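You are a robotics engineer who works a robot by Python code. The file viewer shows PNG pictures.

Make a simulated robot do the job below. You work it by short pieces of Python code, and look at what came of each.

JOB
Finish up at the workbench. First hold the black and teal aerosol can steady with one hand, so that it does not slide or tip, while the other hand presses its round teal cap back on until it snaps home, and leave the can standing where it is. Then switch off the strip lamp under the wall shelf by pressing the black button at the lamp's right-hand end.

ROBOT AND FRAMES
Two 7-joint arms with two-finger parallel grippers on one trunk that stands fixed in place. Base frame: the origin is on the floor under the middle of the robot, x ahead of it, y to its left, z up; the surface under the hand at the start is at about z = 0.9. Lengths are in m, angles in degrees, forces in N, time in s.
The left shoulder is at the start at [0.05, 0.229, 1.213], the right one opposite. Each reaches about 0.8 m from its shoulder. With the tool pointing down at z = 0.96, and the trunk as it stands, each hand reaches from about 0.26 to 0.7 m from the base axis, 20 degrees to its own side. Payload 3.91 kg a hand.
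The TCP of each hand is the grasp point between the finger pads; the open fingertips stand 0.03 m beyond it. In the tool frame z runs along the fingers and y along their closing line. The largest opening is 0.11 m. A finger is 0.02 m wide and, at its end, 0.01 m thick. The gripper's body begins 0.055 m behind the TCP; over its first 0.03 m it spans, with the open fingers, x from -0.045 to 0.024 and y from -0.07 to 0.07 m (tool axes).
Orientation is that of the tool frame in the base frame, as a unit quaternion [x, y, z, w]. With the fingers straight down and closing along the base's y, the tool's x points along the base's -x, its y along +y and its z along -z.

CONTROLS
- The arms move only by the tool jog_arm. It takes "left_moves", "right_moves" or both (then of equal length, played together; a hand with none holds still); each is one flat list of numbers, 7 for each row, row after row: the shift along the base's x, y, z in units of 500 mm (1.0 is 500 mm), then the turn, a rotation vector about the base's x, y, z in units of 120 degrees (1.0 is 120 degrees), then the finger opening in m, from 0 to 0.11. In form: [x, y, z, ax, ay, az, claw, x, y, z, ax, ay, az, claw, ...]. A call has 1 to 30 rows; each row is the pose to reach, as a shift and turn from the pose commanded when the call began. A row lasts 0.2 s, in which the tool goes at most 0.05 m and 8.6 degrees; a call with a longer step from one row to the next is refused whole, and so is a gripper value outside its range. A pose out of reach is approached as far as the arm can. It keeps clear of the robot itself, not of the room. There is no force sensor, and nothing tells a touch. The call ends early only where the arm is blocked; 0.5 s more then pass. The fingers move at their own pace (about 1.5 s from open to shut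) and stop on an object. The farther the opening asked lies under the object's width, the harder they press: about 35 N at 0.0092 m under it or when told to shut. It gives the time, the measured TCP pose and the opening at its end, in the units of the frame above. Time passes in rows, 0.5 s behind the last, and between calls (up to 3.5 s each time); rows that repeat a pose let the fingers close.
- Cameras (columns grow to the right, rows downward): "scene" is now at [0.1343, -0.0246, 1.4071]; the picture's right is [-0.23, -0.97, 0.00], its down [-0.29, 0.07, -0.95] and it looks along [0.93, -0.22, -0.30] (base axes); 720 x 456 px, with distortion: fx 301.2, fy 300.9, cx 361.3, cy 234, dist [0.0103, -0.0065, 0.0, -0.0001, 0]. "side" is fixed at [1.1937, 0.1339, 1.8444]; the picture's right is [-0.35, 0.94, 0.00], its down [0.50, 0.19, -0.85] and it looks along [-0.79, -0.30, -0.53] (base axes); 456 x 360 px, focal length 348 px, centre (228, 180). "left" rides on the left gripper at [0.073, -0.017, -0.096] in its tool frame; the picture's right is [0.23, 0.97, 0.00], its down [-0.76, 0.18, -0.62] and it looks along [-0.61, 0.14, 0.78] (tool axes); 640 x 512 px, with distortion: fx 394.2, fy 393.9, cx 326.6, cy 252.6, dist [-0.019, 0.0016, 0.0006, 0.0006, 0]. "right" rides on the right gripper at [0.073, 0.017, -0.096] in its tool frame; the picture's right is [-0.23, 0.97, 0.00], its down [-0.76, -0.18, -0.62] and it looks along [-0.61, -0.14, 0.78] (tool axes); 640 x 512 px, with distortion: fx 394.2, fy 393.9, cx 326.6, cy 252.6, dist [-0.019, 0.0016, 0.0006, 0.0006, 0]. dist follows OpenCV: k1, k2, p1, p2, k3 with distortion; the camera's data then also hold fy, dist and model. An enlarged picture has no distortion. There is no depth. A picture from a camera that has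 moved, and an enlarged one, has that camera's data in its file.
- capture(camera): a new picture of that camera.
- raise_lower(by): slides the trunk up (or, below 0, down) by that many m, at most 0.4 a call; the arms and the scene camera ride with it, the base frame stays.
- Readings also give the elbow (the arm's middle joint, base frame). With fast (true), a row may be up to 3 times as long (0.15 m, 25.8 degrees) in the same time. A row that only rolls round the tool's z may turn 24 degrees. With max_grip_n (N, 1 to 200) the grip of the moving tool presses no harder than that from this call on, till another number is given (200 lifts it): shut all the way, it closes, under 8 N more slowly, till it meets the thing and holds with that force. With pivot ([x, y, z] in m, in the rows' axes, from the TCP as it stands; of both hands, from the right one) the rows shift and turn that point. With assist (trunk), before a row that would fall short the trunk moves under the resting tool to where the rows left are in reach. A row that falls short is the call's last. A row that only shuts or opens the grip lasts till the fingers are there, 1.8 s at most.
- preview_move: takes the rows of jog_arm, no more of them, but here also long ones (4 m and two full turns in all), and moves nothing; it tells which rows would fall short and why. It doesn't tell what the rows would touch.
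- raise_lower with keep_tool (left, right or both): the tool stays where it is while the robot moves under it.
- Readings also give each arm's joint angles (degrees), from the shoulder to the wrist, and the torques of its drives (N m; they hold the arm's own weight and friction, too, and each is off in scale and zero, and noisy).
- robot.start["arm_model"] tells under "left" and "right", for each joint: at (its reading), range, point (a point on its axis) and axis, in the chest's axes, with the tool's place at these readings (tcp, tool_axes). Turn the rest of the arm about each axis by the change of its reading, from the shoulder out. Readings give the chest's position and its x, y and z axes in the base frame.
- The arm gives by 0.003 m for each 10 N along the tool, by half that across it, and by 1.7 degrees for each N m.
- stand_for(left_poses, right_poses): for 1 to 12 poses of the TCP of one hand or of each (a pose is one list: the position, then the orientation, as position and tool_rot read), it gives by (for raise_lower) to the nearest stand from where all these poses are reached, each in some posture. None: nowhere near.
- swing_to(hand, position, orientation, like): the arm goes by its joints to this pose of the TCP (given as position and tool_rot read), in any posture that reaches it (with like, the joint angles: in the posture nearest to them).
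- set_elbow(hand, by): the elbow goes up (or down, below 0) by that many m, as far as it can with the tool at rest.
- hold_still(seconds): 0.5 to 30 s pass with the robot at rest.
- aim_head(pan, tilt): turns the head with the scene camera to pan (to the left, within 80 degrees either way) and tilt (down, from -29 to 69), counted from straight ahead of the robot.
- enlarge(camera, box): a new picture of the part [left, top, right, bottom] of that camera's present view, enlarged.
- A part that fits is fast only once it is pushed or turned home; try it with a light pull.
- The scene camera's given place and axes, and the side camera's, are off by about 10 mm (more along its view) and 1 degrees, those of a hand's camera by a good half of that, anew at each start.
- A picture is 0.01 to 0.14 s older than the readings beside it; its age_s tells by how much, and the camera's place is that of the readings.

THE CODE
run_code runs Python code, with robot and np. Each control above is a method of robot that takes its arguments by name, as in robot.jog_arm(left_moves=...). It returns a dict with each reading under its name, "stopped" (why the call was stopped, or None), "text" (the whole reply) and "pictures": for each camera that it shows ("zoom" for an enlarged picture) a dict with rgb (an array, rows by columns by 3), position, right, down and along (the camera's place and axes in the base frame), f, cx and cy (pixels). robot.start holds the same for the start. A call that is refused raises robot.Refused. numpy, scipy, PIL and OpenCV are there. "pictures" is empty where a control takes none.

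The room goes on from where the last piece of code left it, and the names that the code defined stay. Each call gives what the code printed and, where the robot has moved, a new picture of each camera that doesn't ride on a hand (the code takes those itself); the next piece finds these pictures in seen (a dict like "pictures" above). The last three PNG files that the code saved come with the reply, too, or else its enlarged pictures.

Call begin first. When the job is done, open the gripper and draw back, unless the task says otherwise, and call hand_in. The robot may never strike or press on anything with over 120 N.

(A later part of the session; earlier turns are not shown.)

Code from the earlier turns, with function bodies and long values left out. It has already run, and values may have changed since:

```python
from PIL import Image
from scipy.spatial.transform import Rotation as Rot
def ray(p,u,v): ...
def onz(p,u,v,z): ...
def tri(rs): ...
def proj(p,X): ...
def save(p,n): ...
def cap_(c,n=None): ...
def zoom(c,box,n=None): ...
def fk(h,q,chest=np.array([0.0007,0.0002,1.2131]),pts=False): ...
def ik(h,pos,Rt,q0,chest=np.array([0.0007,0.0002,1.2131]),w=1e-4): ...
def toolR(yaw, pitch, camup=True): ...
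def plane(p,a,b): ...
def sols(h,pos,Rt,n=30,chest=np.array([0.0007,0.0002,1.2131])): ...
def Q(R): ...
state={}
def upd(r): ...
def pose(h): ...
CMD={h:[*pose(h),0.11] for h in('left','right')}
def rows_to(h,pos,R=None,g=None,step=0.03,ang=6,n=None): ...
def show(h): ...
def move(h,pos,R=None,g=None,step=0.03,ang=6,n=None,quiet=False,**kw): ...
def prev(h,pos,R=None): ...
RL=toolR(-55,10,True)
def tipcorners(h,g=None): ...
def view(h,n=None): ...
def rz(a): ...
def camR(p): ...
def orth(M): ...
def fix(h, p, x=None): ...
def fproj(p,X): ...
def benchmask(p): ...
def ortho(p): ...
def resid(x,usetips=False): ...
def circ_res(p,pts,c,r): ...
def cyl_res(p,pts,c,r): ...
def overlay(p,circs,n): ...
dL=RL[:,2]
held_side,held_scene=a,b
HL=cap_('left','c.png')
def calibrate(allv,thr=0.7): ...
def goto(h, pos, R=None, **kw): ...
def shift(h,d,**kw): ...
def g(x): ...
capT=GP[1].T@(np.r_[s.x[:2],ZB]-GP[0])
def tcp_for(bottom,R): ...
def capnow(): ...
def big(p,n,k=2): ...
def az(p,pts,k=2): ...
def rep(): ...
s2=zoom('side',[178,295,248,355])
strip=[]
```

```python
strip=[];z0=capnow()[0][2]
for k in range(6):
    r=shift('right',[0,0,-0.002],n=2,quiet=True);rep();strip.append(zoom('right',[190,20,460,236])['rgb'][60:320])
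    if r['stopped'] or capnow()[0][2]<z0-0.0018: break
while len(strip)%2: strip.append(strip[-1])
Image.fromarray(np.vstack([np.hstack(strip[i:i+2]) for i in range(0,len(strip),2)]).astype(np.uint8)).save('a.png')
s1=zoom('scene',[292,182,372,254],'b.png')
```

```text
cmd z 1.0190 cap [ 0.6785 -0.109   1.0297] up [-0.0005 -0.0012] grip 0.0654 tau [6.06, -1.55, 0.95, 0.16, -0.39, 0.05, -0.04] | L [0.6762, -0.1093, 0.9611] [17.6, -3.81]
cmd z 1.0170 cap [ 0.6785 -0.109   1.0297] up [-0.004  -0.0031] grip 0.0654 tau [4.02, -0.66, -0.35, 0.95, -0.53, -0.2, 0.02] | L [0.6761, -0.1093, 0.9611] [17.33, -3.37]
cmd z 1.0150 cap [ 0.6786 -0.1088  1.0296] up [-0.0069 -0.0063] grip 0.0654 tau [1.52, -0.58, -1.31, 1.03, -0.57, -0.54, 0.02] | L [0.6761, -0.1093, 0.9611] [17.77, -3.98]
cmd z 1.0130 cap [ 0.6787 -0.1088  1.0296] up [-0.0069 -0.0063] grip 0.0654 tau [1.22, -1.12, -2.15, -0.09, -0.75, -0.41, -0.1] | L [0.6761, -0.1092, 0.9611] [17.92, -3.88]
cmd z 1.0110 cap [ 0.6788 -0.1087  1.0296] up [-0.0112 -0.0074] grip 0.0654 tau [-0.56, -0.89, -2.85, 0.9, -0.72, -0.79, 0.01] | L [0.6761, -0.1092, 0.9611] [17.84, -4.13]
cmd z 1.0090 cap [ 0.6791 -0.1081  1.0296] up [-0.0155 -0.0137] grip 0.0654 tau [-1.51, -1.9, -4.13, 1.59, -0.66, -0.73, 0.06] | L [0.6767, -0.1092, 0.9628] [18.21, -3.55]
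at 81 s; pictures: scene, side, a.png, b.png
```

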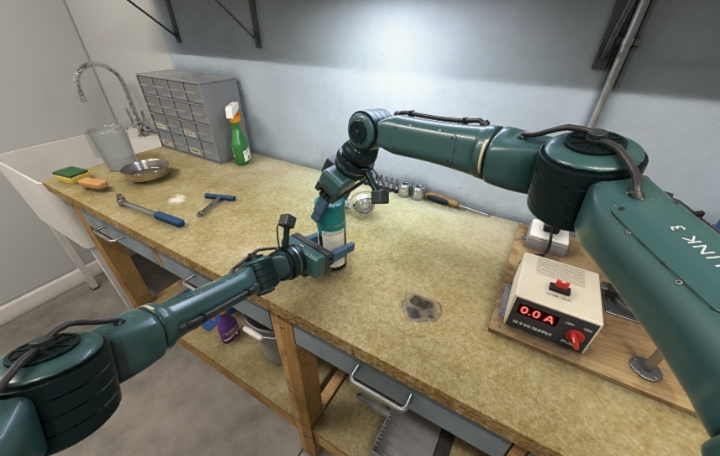

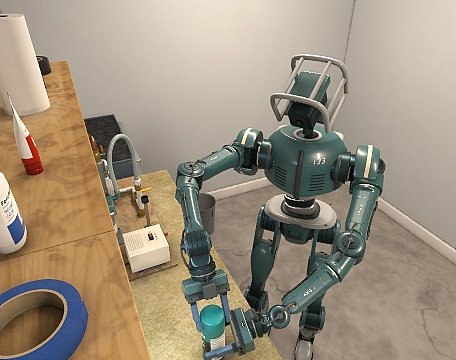

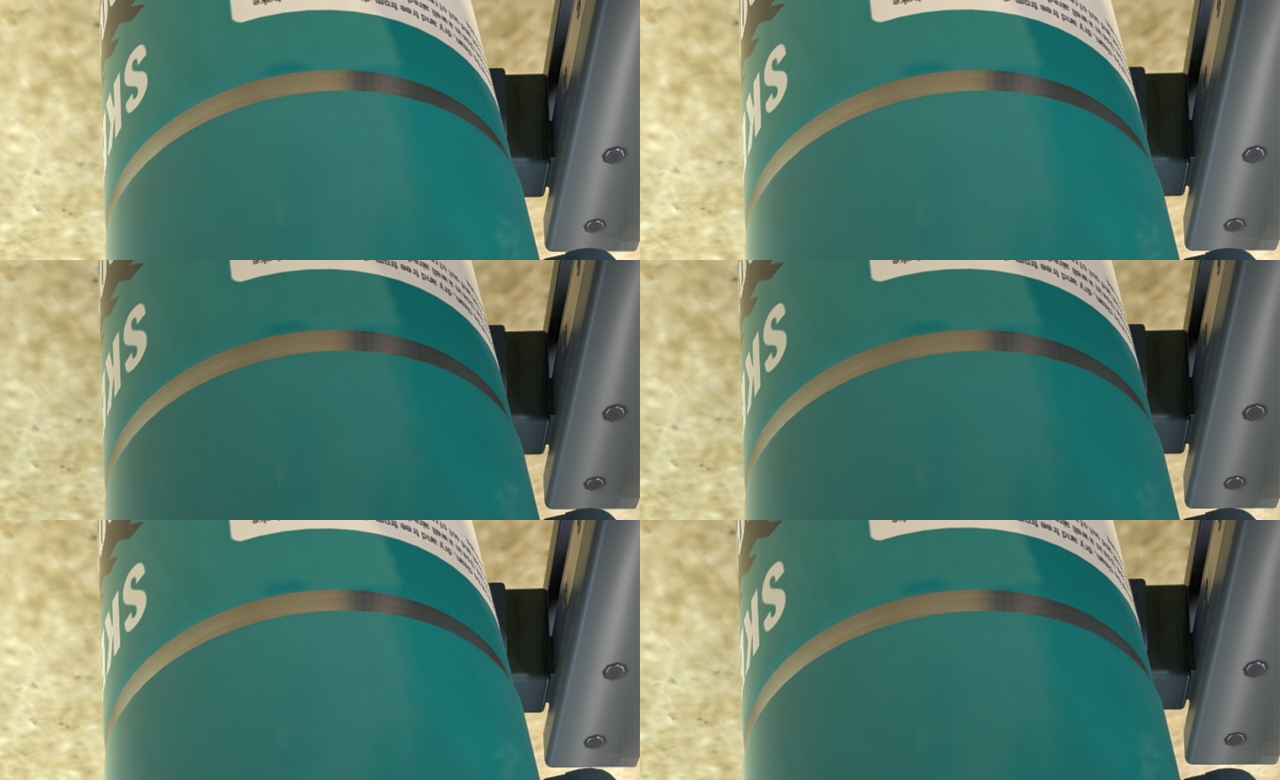

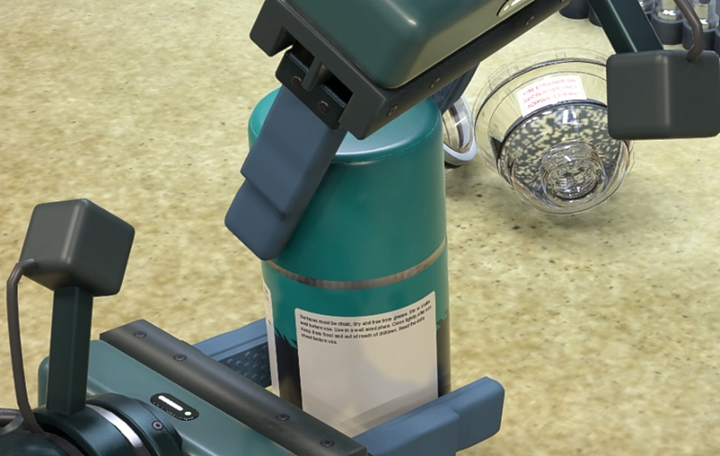

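```python
show('left');show('right');print(state['chest axes'])
b=zoom('scene',[280,190,390,280]);a=zoom('side',[175,295,255,360])
Image.fromarray(np.hstack([held_side['rgb'],a['rgb']]).astype(np.uint8)).save('a.png')
Image.fromarray(np.hstack([held_scene['rgb'],b['rgb']]).astype(np.uint8)).save('b.png')
l=cap_('left');Image.fromarray(np.hstack([HL['rgb'],l['rgb']]).astype(np.uint8)).save('c.png')
```

```text
left pos [ 0.6767 -0.1092  0.9628] z [ 0.5665 -0.8054 -0.1746] y [-0.8179 -0.5753  0.0001] grip 0.065 
  q [68.5, -1.1, -93.8, 34.8, 17.7, 18.6, -121.8] elbow [0.3361, 0.2021, 1.0932] 
  tau [18.21, -3.55, 4.8, 3.52, 0.26, 1.66, -0.16] chest [-0.0032, -0.0002, 1.2119]
right pos [ 0.6754 -0.1121  1.0677] z [ 0.3615  0.3277 -0.8729] y [-0.6699  0.7424  0.0013] grip 0.0654 
  q [97.5, 20.4, -101.9, 54.1, 106.5, -58.1, -11.1] elbow [0.3459, -0.3192, 1.2455] 
  tau [-1.51, -1.9, -4.13, 1.59, -0.66, -0.73, 0.06] chest [-0.0032, -0.0002, 1.2119]
[[1.0, 0.0, 0.0026], [0.0, 1.0, -0.0001], [-0.0026, 0.0001, 1.0]]
at 81 s; pictures: a.png, b.png, c.png
```

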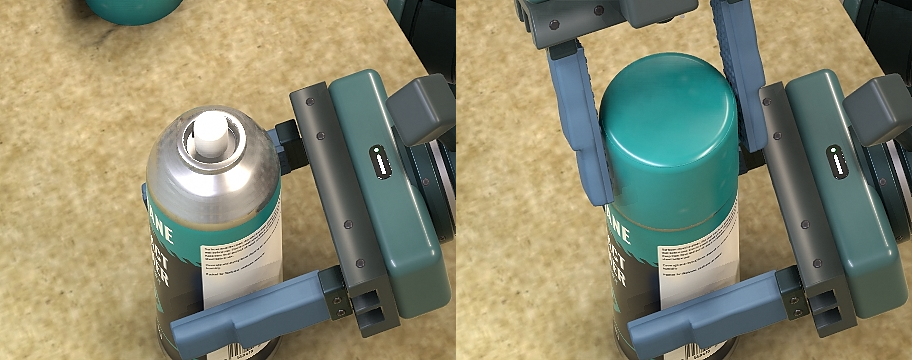

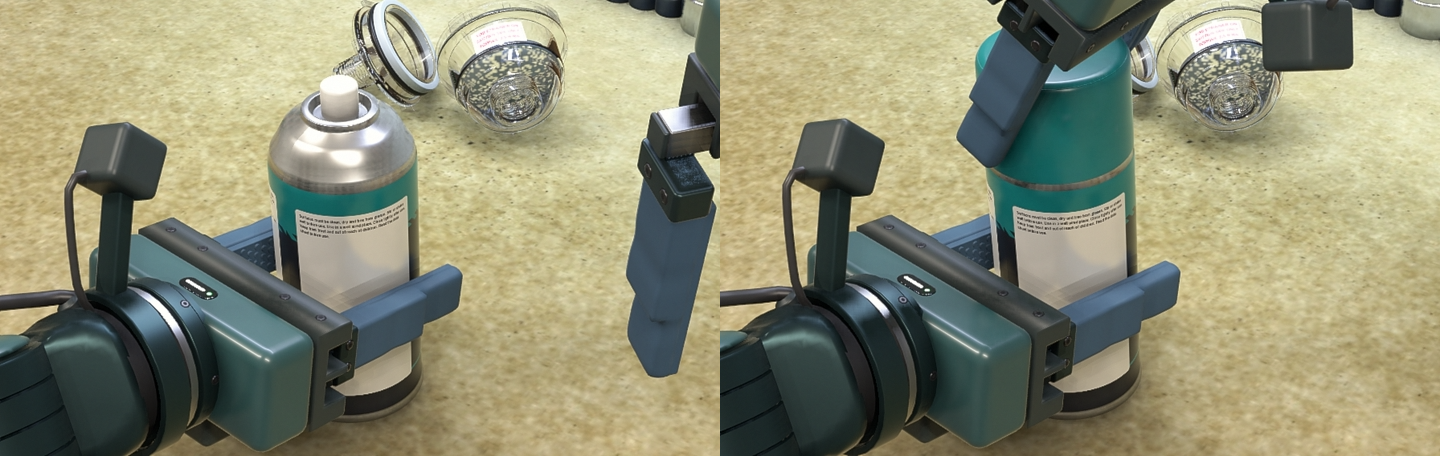

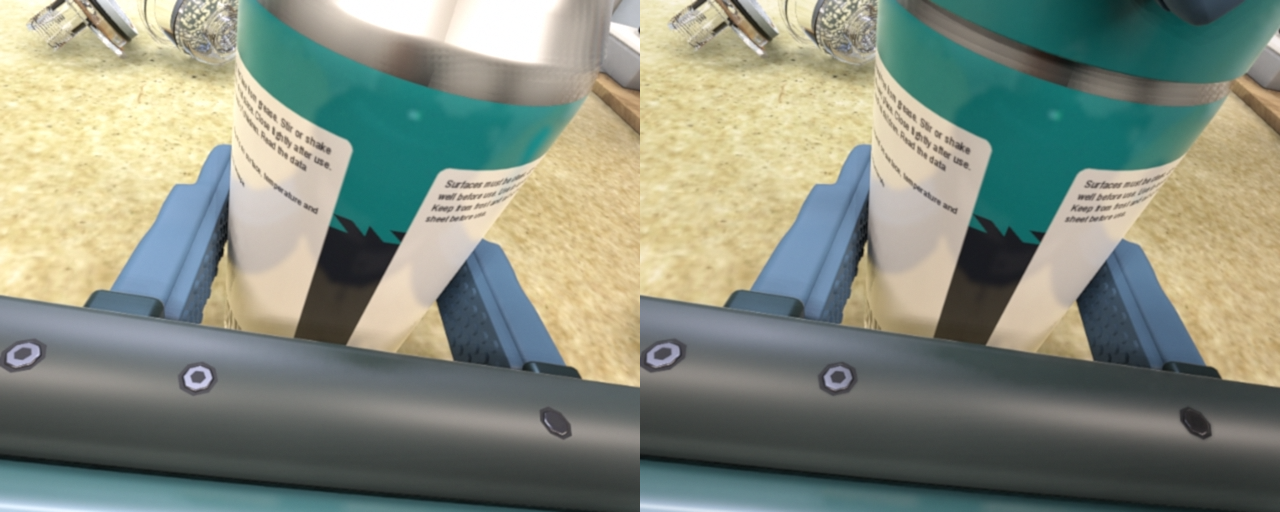

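```python
def jac(h,q,pt):
    p0,R0=fk(h,q);J=np.zeros((6,7));loc=R0.T@(pt-p0)
    for i in range(7):
        q2=np.array(q,float);q2[i]+=0.01;p1,R1=fk(h,q2)
        J[:3,i]=(p1+R1@loc-pt)/np.radians(0.01);J[3:,i]=Rot.from_matrix(R1@R0.T).as_rotvec()/np.radians(0.01)
    return J
tau0=np.array([16.35,-0.15,5.5,-0.35,0.0,0.55,0.0])
def wrench(h='right',t0=None,pt=None):
    t0=tau0 if t0 is None else t0
    J=jac(h,state[h+'_joint angles'],capnow()[0] if pt is None else pt);dt=np.array(state[h+'_joint torques'])-t0
    w=1/np.array([0.6,0.6,0.4,0.5,0.1,0.1,0.06])
    F=np.linalg.lstsq(J.T*w[:,None],dt*w,rcond=None)[0]
    return F
print(wrench());print(jac('right',state['right_joint angles'],capnow()[0])[2])
a=zoom('side',[190,305,236,345]);big(a,'a.png')
l=zoom('left',[220,0,620,200],'b.png')
```

```text
[  4.6498   3.3216 -31.3549   0.0332  -0.4982  -0.2574]
[ 0.628   0.0153  0.3308 -0.0766  0.0167  0.0932  0.0003]
at 81 s; pictures: a.png, b.png
```

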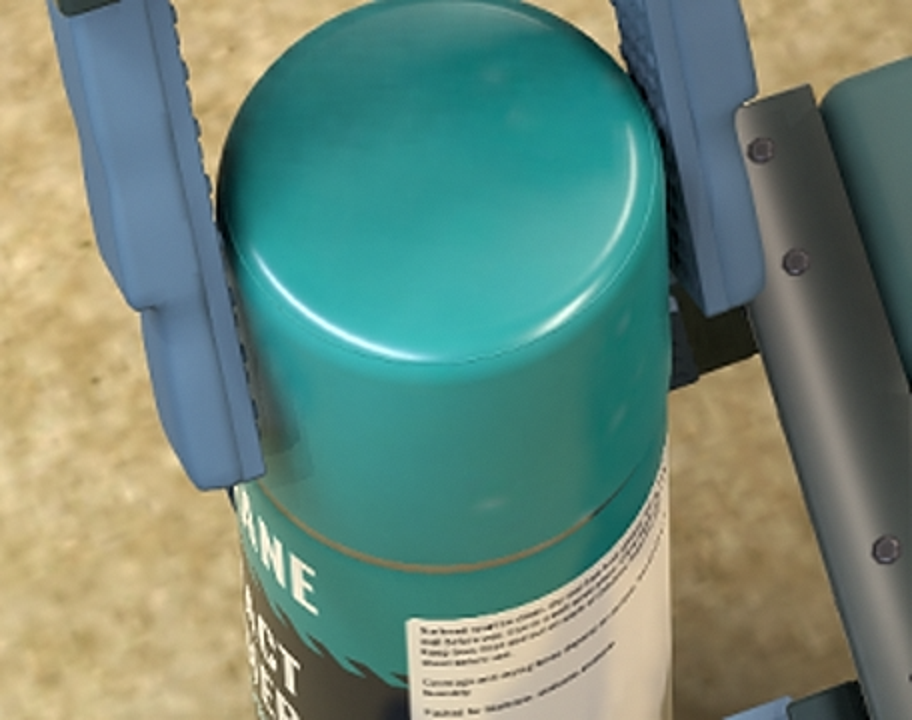

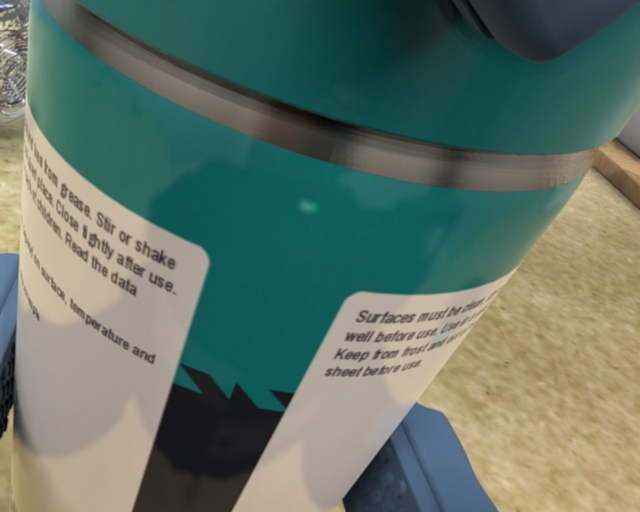

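```python
def turn_about_cap(deg,dz=0,n=3):
    p,R,g=CMD['right'];c=p+R@capT;ax=rz(42)@np.array([0,1.,0])
    R2=Rot.from_rotvec(ax*np.radians(deg)).as_matrix()@R
    return move('right',c+[0,0,dz]-R2@capT,R2,n=n,quiet=True)
strip=[];z0=capnow()[0][2];tilt=0
for k in range(6):
    d=0.6 if k<2 else 0.25; tilt+=d
    r=turn_about_cap(d,-0.002 if k else 0,n=2);rep();F=wrench();print('   F',F.round(1));strip.append(zoom('right',[190,20,460,236])['rgb'][60:320])
    if r['stopped'] or capnow()[0][2]<z0-0.0018 or F[2]<-46: break
while len(strip)%2: strip.append(strip[-1])
Image.fromarray(np.vstack([np.hstack(strip[i:i+2]) for i in range(0,len(strip),2)]).astype(np.uint8)).save('a.png')
s1=zoom('scene',[292,182,372,254],'b.png');l=zoom('left',[220,0,620,200],'c.png')
```

```text
cmd z 1.0090 cap [ 0.6786 -0.1067  1.0306] up [-0.0152 -0.0078] grip 0.0654 tau [-1.51, -1.87, -3.93, 1.26, -0.8, -0.91, 0.0] | L [0.6768, -0.109, 0.9629] [18.37, -4.58]
   F [  7.5   3.6 -30.7  -0.3   0.3  -0.1]
cmd z 1.0070 cap [ 0.6786 -0.1068  1.0306] up [-0.0127 -0.009 ] grip 0.0654 tau [-3.65, -1.87, -4.6, 1.25, -1.09, -1.01, 0.0] | L [0.6769, -0.109, 0.963] [18.2, -4.64]
   F [  8.6   3.9 -33.9  -0.4   0.2  -0.1]
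cmd z 1.0050 cap [ 0.6783 -0.1072  1.03  ] up [-0.0075 -0.0049] grip 0.0655 tau [-4.98, -1.89, -5.15, 0.82, -0.86, -1.25, -0.07] | L [0.6768, -0.109, 0.9629] [18.52, -3.9]
   F [ 14.9   4.1 -35.6  -0.3   1.8   0.5]
cmd z 1.0030 cap [ 0.6781 -0.1076  1.0296] up [-0.0052 -0.004 ] grip 0.0656 tau [-5.97, -1.92, -5.87, 0.68, -1.04, -1.27, -0.07] | L [0.6766, -0.1091, 0.9628] [18.66, -3.92]
   F [ 16.4   4.4 -37.6  -0.5   1.9   0.4]
cmd z 1.0010 cap [ 0.6787 -0.1071  1.0271] up [0.0003 0.0048] grip 0.0652 tau [-6.21, -2.11, -5.83, 1.15, -1.0, -1.31, -0.11] | L [0.6766, -0.109, 0.9628] [18.61, -4.32]
   F [ 14.1   4.5 -38.   -0.5   1.5   0.4]
at 84 s; pictures: scene, side, a.png, b.png, c.png
```

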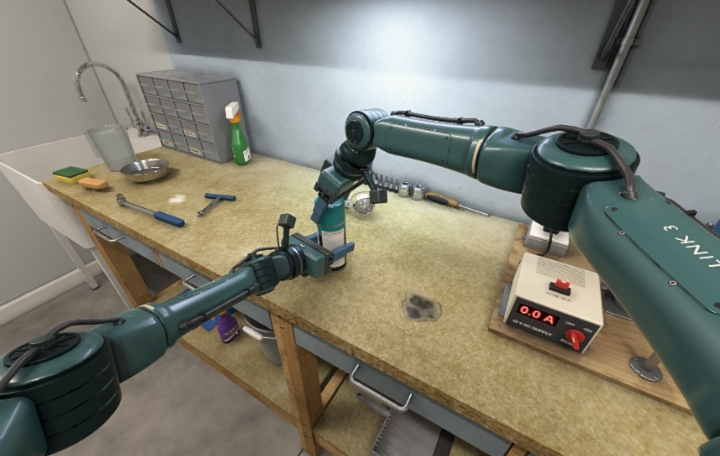

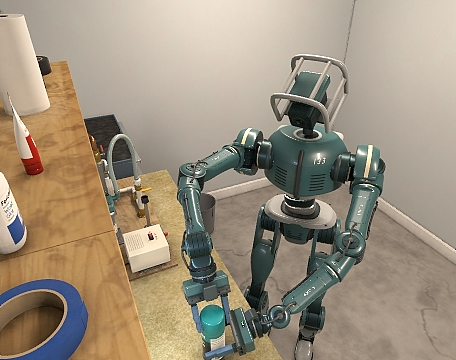

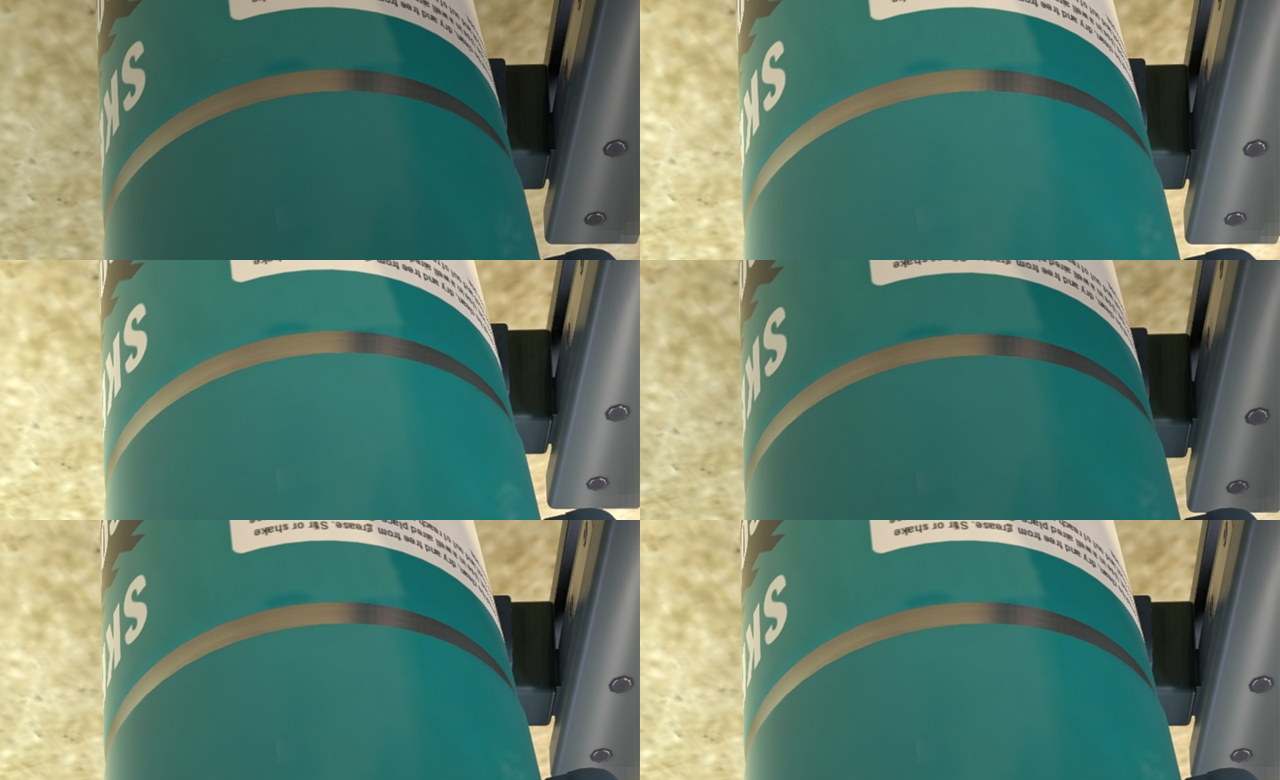

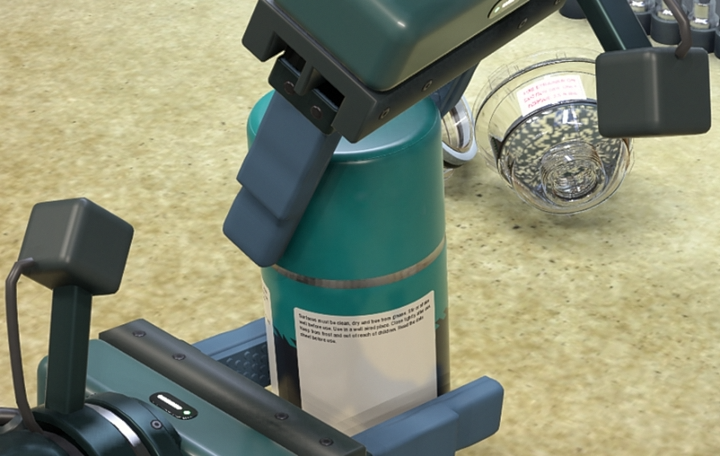

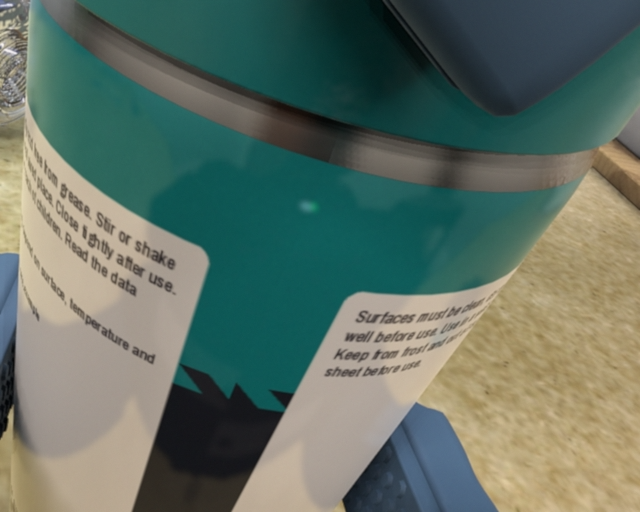

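```python
for k in range(3):
    r=turn_about_cap(-tilt/3,0.026/3,n=3);rep();print('   F',wrench().round(1))
tilt=0
strip=[zoom('left',[220,0,620,200])['rgb'][:300]]
for k in range(3):
    shift('right',[0,0,0.002],n=2,quiet=True);rep();print('   F',wrench().round(1));strip.append(zoom('left',[220,0,620,200])['rgb'][:300])
Image.fromarray(np.vstack([np.hstack(strip[i:i+2]) for i in range(0,len(strip),2)]).astype(np.uint8)).save('a.png')
s1=zoom('scene',[292,182,372,254],'b.png')
```

```text
cmd z 1.0097 cap [ 0.6785 -0.1072  1.0269] up [-0.0007  0.0019] grip 0.0651 tau [2.18, -1.96, -2.08, 0.37, -0.39, -1.01, -0.05] | L [0.6765, -0.109, 0.9628] [18.29, -3.86]
   F [ 13.5   4.  -23.5  -0.6   2.3   0.6]
cmd z 1.0183 cap [ 0.6787 -0.1071  1.027 ] up [0.0023 0.0051] grip 0.0651 tau [9.4, -1.19, 1.7, -0.28, -0.28, -0.4, -0.01] | L [0.6766, -0.109, 0.9628] [17.95, -3.06]
   F [  9.4   2.6 -11.1  -0.6   1.9   0.4]
cmd z 1.0270 cap [ 0.6791 -0.1086  1.0275] up [0.0023 0.0051] grip 0.0651 tau [15.28, -1.06, 5.17, -0.19, -0.01, 0.49, -0.01] | L [0.6769, -0.1094, 0.9628] [17.65, -3.69]
   F [ 3.1  1.9 -1.6 -0.3  0.6  0.1]
cmd z 1.0290 cap [ 0.6792 -0.1091  1.0277] up [0.0016 0.0069] grip 0.0651 tau [18.95, -1.01, 6.82, -0.83, 0.1, 0.67, 0.02] | L [0.6771, -0.1085, 0.9619] [17.1, -2.51]
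   F [ 5.2  2.1  4.7 -0.6  1.4  0.2]
cmd z 1.0310 cap [ 0.6786 -0.1084  1.0287] up [0.0034 0.0076] grip 0.0651 tau [20.9, -1.0, 7.93, -1.17, 0.11, 0.94, -0.05] | L [0.6773, -0.1109, 0.9635] [15.23, -1.33]
   F [ 6.6  2.3  8.  -0.6  1.6  0.3]
cmd z 1.0330 cap [ 0.6789 -0.1089  1.0296] up [0.0031 0.0095] grip 0.0651 tau [22.08, -1.19, 8.59, -1.18, 0.18, 1.5, 0.02] | L [0.6773, -0.1099, 0.9637] [13.38, -2.09]
   F [ 5.8  2.8  9.2 -0.5  1.1  0.1]
at 88 s; pictures: scene, side, a.png, b.png
```

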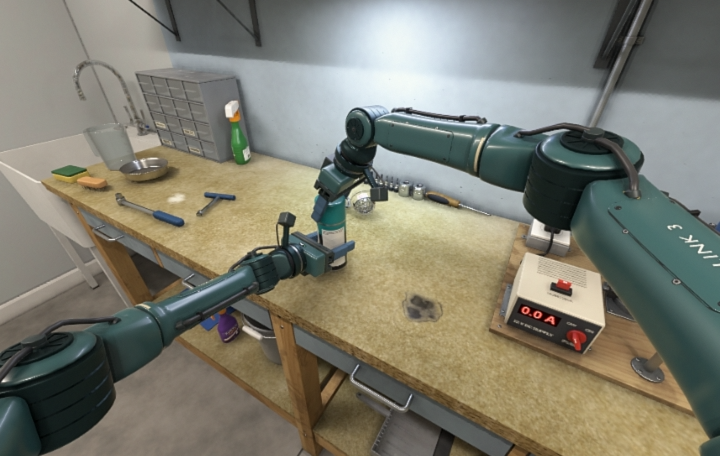

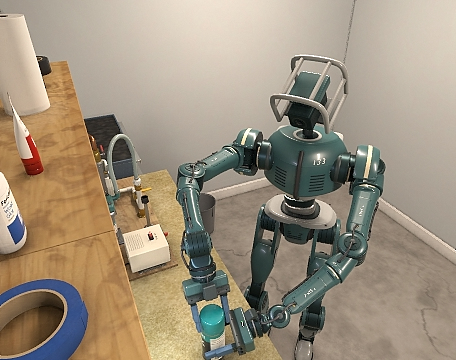

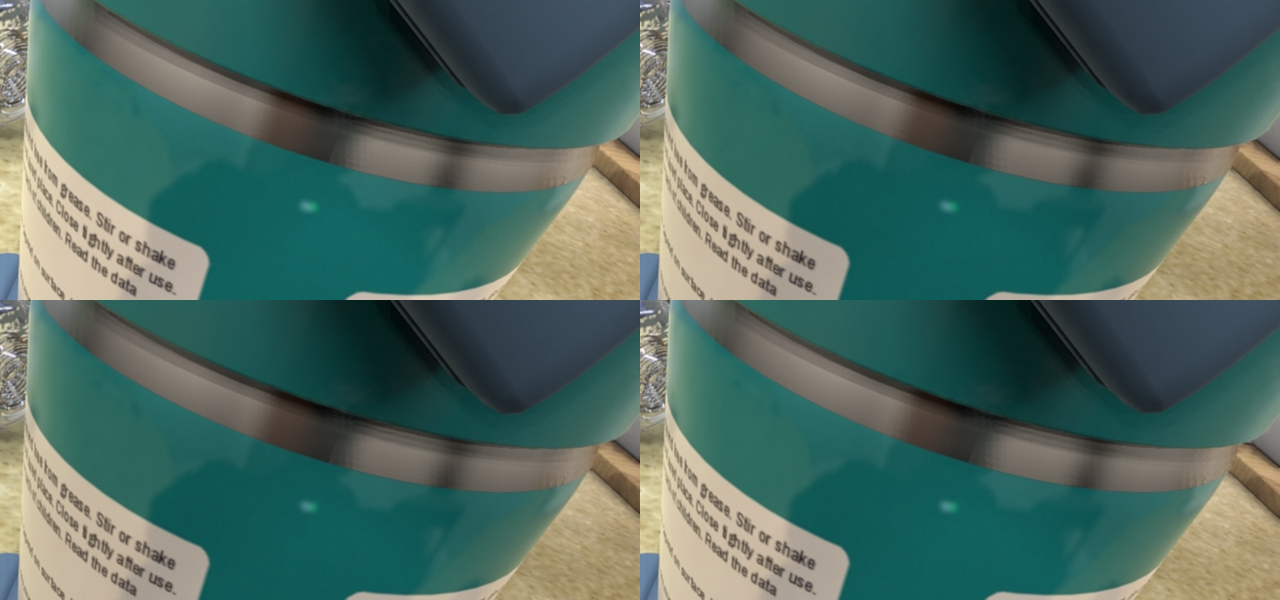

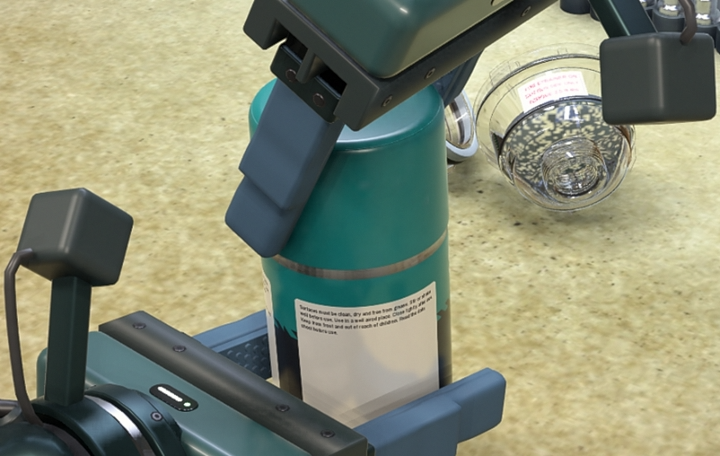

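```python
shift('right',[0,0,-0.0075],n=4,quiet=True);rep();print('   F',wrench().round(1))
shift('right',[0,0,0.001],n=2,quiet=True);rep()
shift('right',[0,0,0],g=0.085,n=5,quiet=True);rep()
shift('right',-0.04*CMD['right'][1][:,2]+[0,0,0.02],step=0.012,quiet=True)
shift('right',[-0.04,-0.05,0.05],step=0.025)
show('left')
b=zoom('scene',[280,180,390,280],'a.png');a=zoom('side',[175,290,255,360]);big(a,'b.png');l=zoom('left',[220,0,620,200],'c.png')
```

```text
cmd z 1.0255 cap [ 0.6787 -0.1089  1.0281] up [0.0011 0.0026] grip 0.0651 tau [15.27, -0.42, 4.92, -0.37, -0.13, 0.91, 0.01] | L [0.6764, -0.1089, 0.9626] [15.85, -4.08]
   F [ 1.3  0.8 -2.7  0.1 -0.3 -0.1]
cmd z 1.0265 cap [ 0.6786 -0.109   1.0281] up [0.0011 0.0026] grip 0.0651 tau [16.2, -0.18, 5.54, -0.19, -0.06, 0.62, 0.0] | L [0.6763, -0.109, 0.9625] [16.27, -3.12]
cmd z 1.0265 cap [ 0.6784 -0.1078  1.0259] up [-0.0007  0.0019] grip 0.0852 tau [16.44, -0.24, 5.42, -0.49, 0.03, 0.49, -0.01] | L [0.6763, -0.1094, 0.962] [17.13, -1.68]
right pos [ 0.6216 -0.1737  1.1709] z [ 0.3502  0.3121 -0.8832] y [-0.666   0.746  -0.0004] grip 0.0852 
  q [109.3, 34.8, -99.5, 70.7, 107.4, -69.0, -6.7] elbow [0.3062, -0.3899, 1.2984] 
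  tau [14.41, -1.46, 6.3, -1.01, 0.02, 0.43, 0.01] chest [0.0009, -0.0004, 1.2133]
left pos [ 0.6765 -0.1092  0.962 ] z [ 0.5645 -0.8065 -0.1757] y [-0.8195 -0.5731 -0.0021] grip 0.065 
  q [68.3, -0.6, -93.3, 35.9, 17.6, 18.0, -122.6] elbow [0.338, 0.2058, 1.0984] 
  tau [17.11, -1.71, 4.56, 1.44, 0.4, 0.58, 0.03] chest [0.0009, -0.0004, 1.2133]
at 94 s; pictures: scene, side, a.png, b.png, c.png
```

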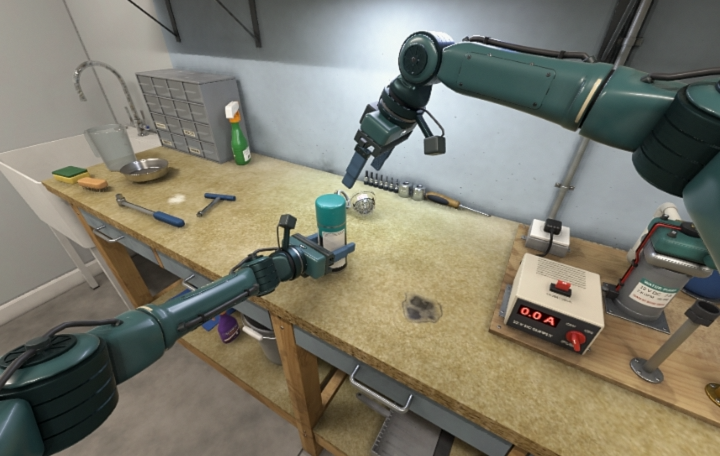

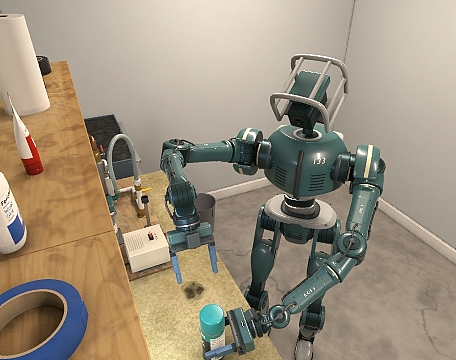

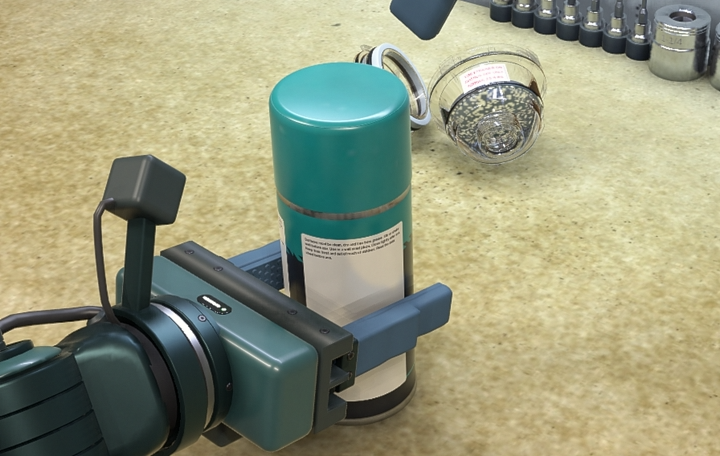

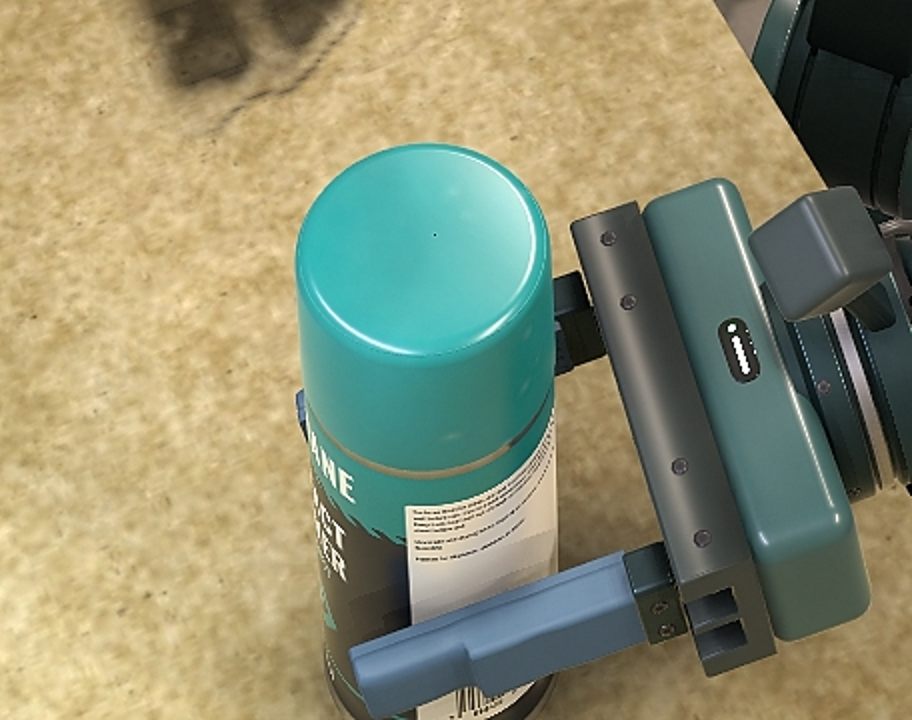

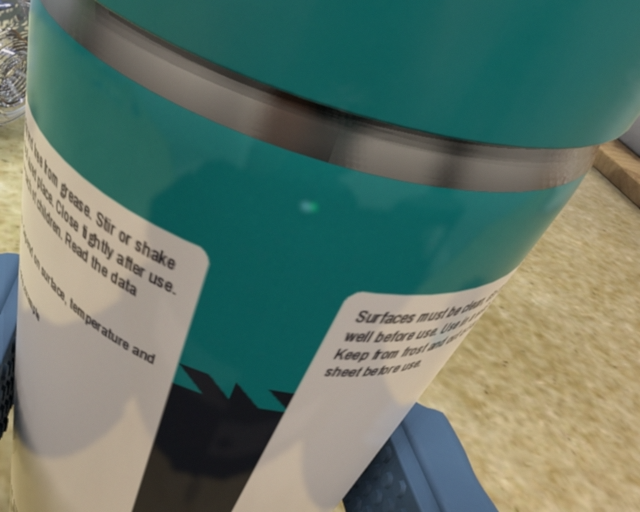

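```python
shift('left',[0,0,0],g=0.07,n=3,quiet=True)
shift('left',[0,0,0],g=0.11,n=4,quiet=True)
shift('left',-0.10*dL,step=0.015,quiet=True)
shift('left',-0.05*dL+[0,0,0.08],step=0.025)
p=view('left');pf=fix('left',p)
overlay(pf,[(np.array([0.677,-0.109,z]),0.0325) for z in (0.901,1.03,1.076)],'a.png')
upd(robot.aim_head(pan=-42,tilt=5))
sc3=cap_('scene')
```

```text
left pos [0.5926 0.0133 1.0687] z [ 0.5665 -0.805  -0.1759] y [-0.818  -0.5752 -0.0024] grip 0.1101 
  q [77.2, 37.0, -92.2, 92.0, 18.2, -1.3, -118.8] elbow [0.3029, 0.401, 1.155] 
  tau [13.97, 0.77, 7.05, 1.36, -0.04, 0.46, -0.02] chest [0.0007, -0.0005, 1.2133]
at 102 s; pictures: scene, side, a.png
```

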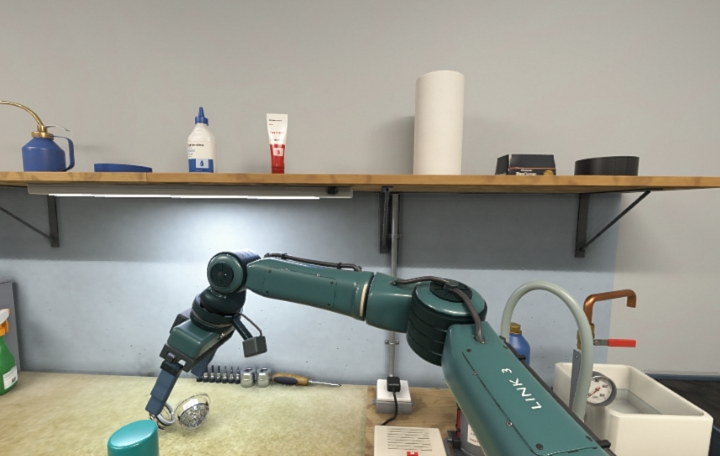

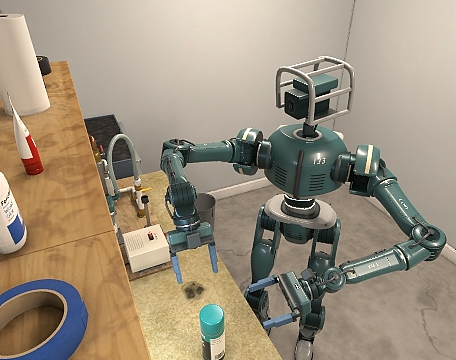

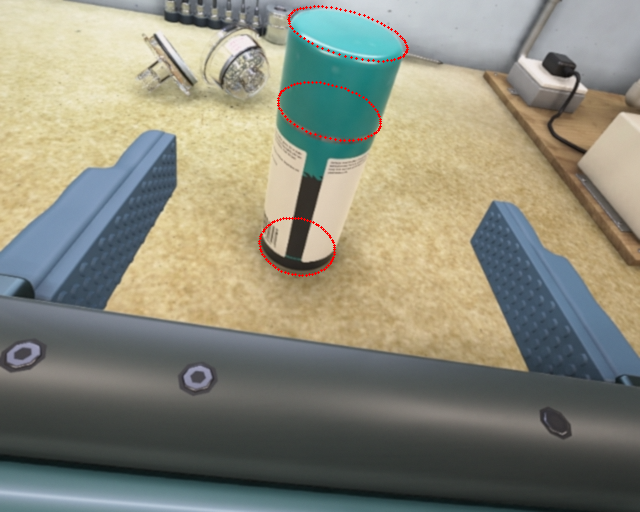

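```python
move('left',[0.50,0.20,1.13],RL,quiet=True)
zb=zoom('scene',[300,170,370,214],'a.png')
def ond(p,u,v,dd):
    o,d=ray(p,u,v);n=np.array([0.7071,-0.7071,0]);return o+d*(dd-n@o)/(n@d)
for dd in (0.74,0.77,0.80): print(ond(sc3,332,190,dd))
```

```text
[ 0.6058 -0.4407  1.4651]
[ 0.6302 -0.4588  1.4669]
[ 0.6545 -0.4769  1.4686]
at 104 s; pictures: scene, side, a.png
```

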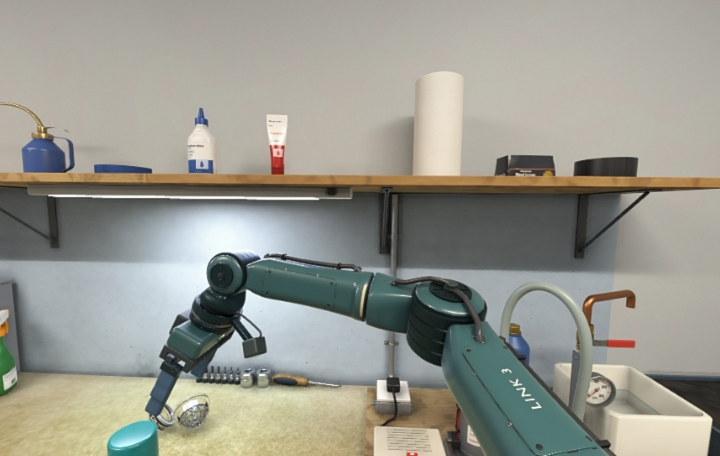

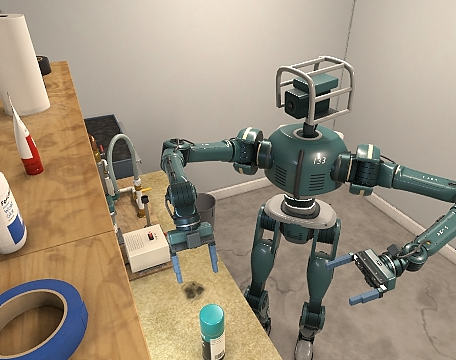

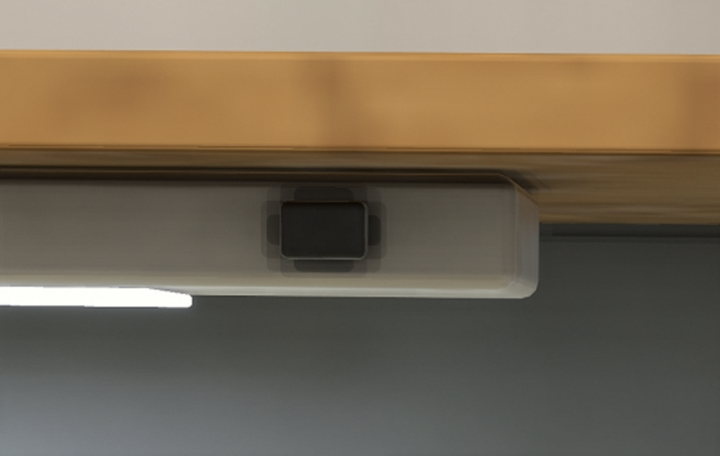

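```python
RB=toolR(-45,0,False);nB=RB[:,2]
shift('right',[0,0,0],g=0.0,n=1,quiet=True,max_grip_n=15)
prev('right',[0.56,-0.24,1.30],toolR(0,35,False))
move('right',[0.56,-0.24,1.30],toolR(0,35,False),ang=5)
prev('right',[0.52,-0.345,1.42],RB)
prev('right',[0.63,-0.455,1.455],RB)
```

```text
every row is in reach
right pos [ 0.5613 -0.2397  1.3005] z [ 0.8194  0.0008 -0.5732] y [0.0035 1.     0.0063] grip 0.0002 
  q [130.3, 51.9, -104.7, 104.6, 73.5, -67.4, 57.7] elbow [0.2101, -0.4615, 1.3415] 
  tau [10.02, -3.87, 6.12, -2.46, -0.66, 0.47, -0.01] chest [0.0001, -0.0006, 1.2149]
every row is in reach
every row is in reach
at 111 s; pictures: scene, side
```

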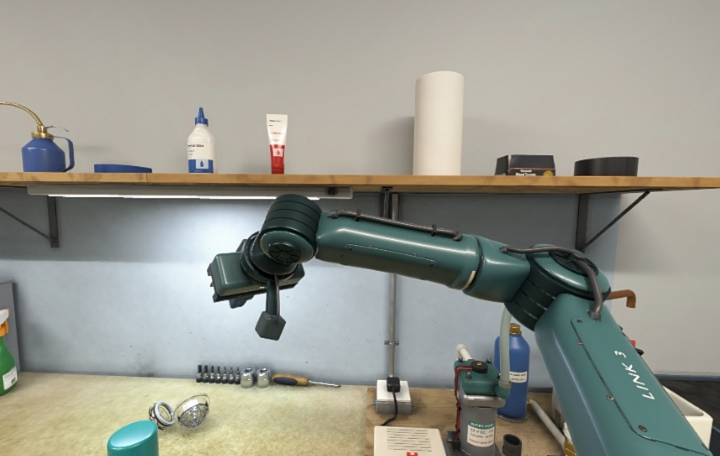

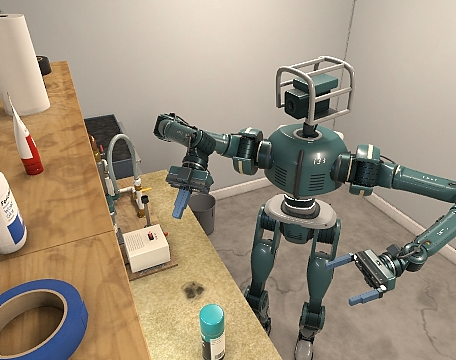

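```python
move('right',[0.535,-0.33,1.35],toolR(-35,8,False),ang=5)
b1=view('right','a.png')
move('right',[0.53,-0.355,1.44],RB,ang=5,step=0.02)
b2=view('right','b.png')
```

```text
right pos [ 0.5347 -0.3305  1.349 ] z [ 0.8129 -0.5667 -0.1343] y [0.5722 0.8201 0.0037] grip 0.0002 
  q [134.3, 52.1, -112.4, 113.4, 37.0, -92.0, 87.7] elbow [0.2026, -0.4629, 1.3512] 
  tau [9.32, -4.32, 5.78, -2.18, -1.05, 0.08, 0.0] chest [0.0003, 0.0002, 1.2127]
right pos [ 0.5287 -0.3553  1.4407] z [ 0.7052 -0.709  -0.0021] y [ 0.709   0.7052 -0.0024] grip 0.0002 
  q [140.8, 46.8, -112.8, 102.5, 34.9, -96.7, 81.0] elbow [0.1984, -0.4406, 1.3819] 
  tau [9.56, -4.55, 5.13, -2.13, -1.09, 0.14, 0.04] chest [-0.0008, -0.0004, 1.2127]
at 115 s; pictures: scene, side, a.png, b.png
```

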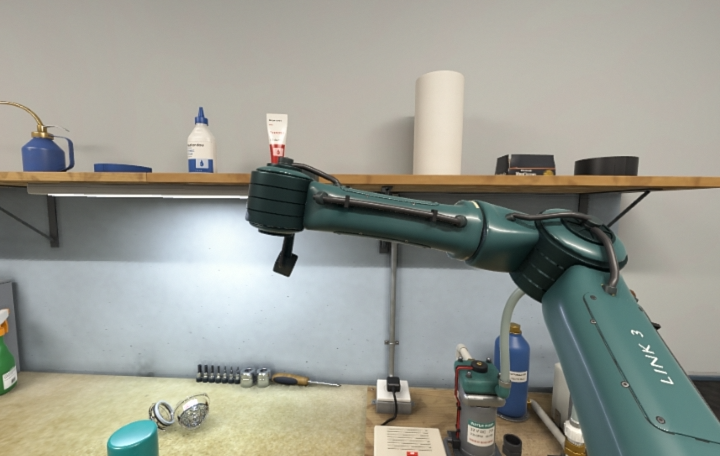

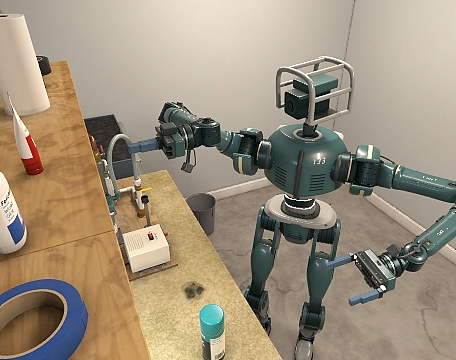

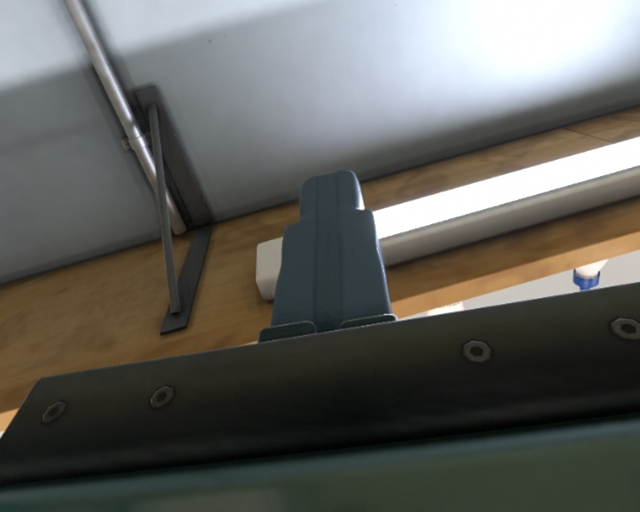

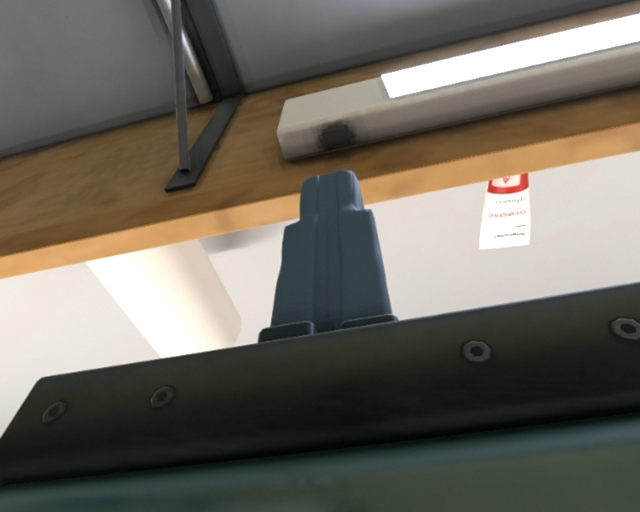

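```python
tB=np.array([0.7071,0.7071,0]);Bg=np.array([0.64,-0.466,1.465])
Z=[]
def zbtn():
    upd(robot.hold_still(seconds=0.5))
    p=fix('right',cap_('right'));u,v=fproj(p,Bg)[0]
    u=np.clip(u,75,565);v=np.clip(v,60,450)
    z=zoom('right',[u-75,v-60,u+75,v+60]);Z.append(fix('right',z));return z
def bright(p,gm=0.6): return (255*(np.asarray(p['rgb'])/255.)**gm).astype(np.uint8)
zbtn()
P0=np.array([0.53,-0.355,1.44])
move('right',P0+0.08*tB+0.02*nB+[0,0,-0.05],RB,quiet=True);zbtn()
move('right',P0-0.07*tB+0.02*nB+[0,0,-0.05],RB);zbtn()
for z,n in zip(Z,'abc'): Image.fromarray(bright(z)).save(n+'.png')
```

```text
right pos [ 0.4922 -0.4187  1.39  ] z [ 0.7065 -0.7077 -0.0002] y [ 0.7077  0.7065 -0.0032] grip 0.0002 
  q [142.1, 62.9, -116.7, 115.3, 28.1, -94.3, 80.4] elbow [0.1517, -0.4979, 1.3342] 
  tau [7.52, -6.61, 5.85, -2.24, -1.0, 0.1, 0.02] chest [-0.0011, 0.0007, 1.2146]
at 119 s; pictures: scene, side, a.png, b.png, c.png
```

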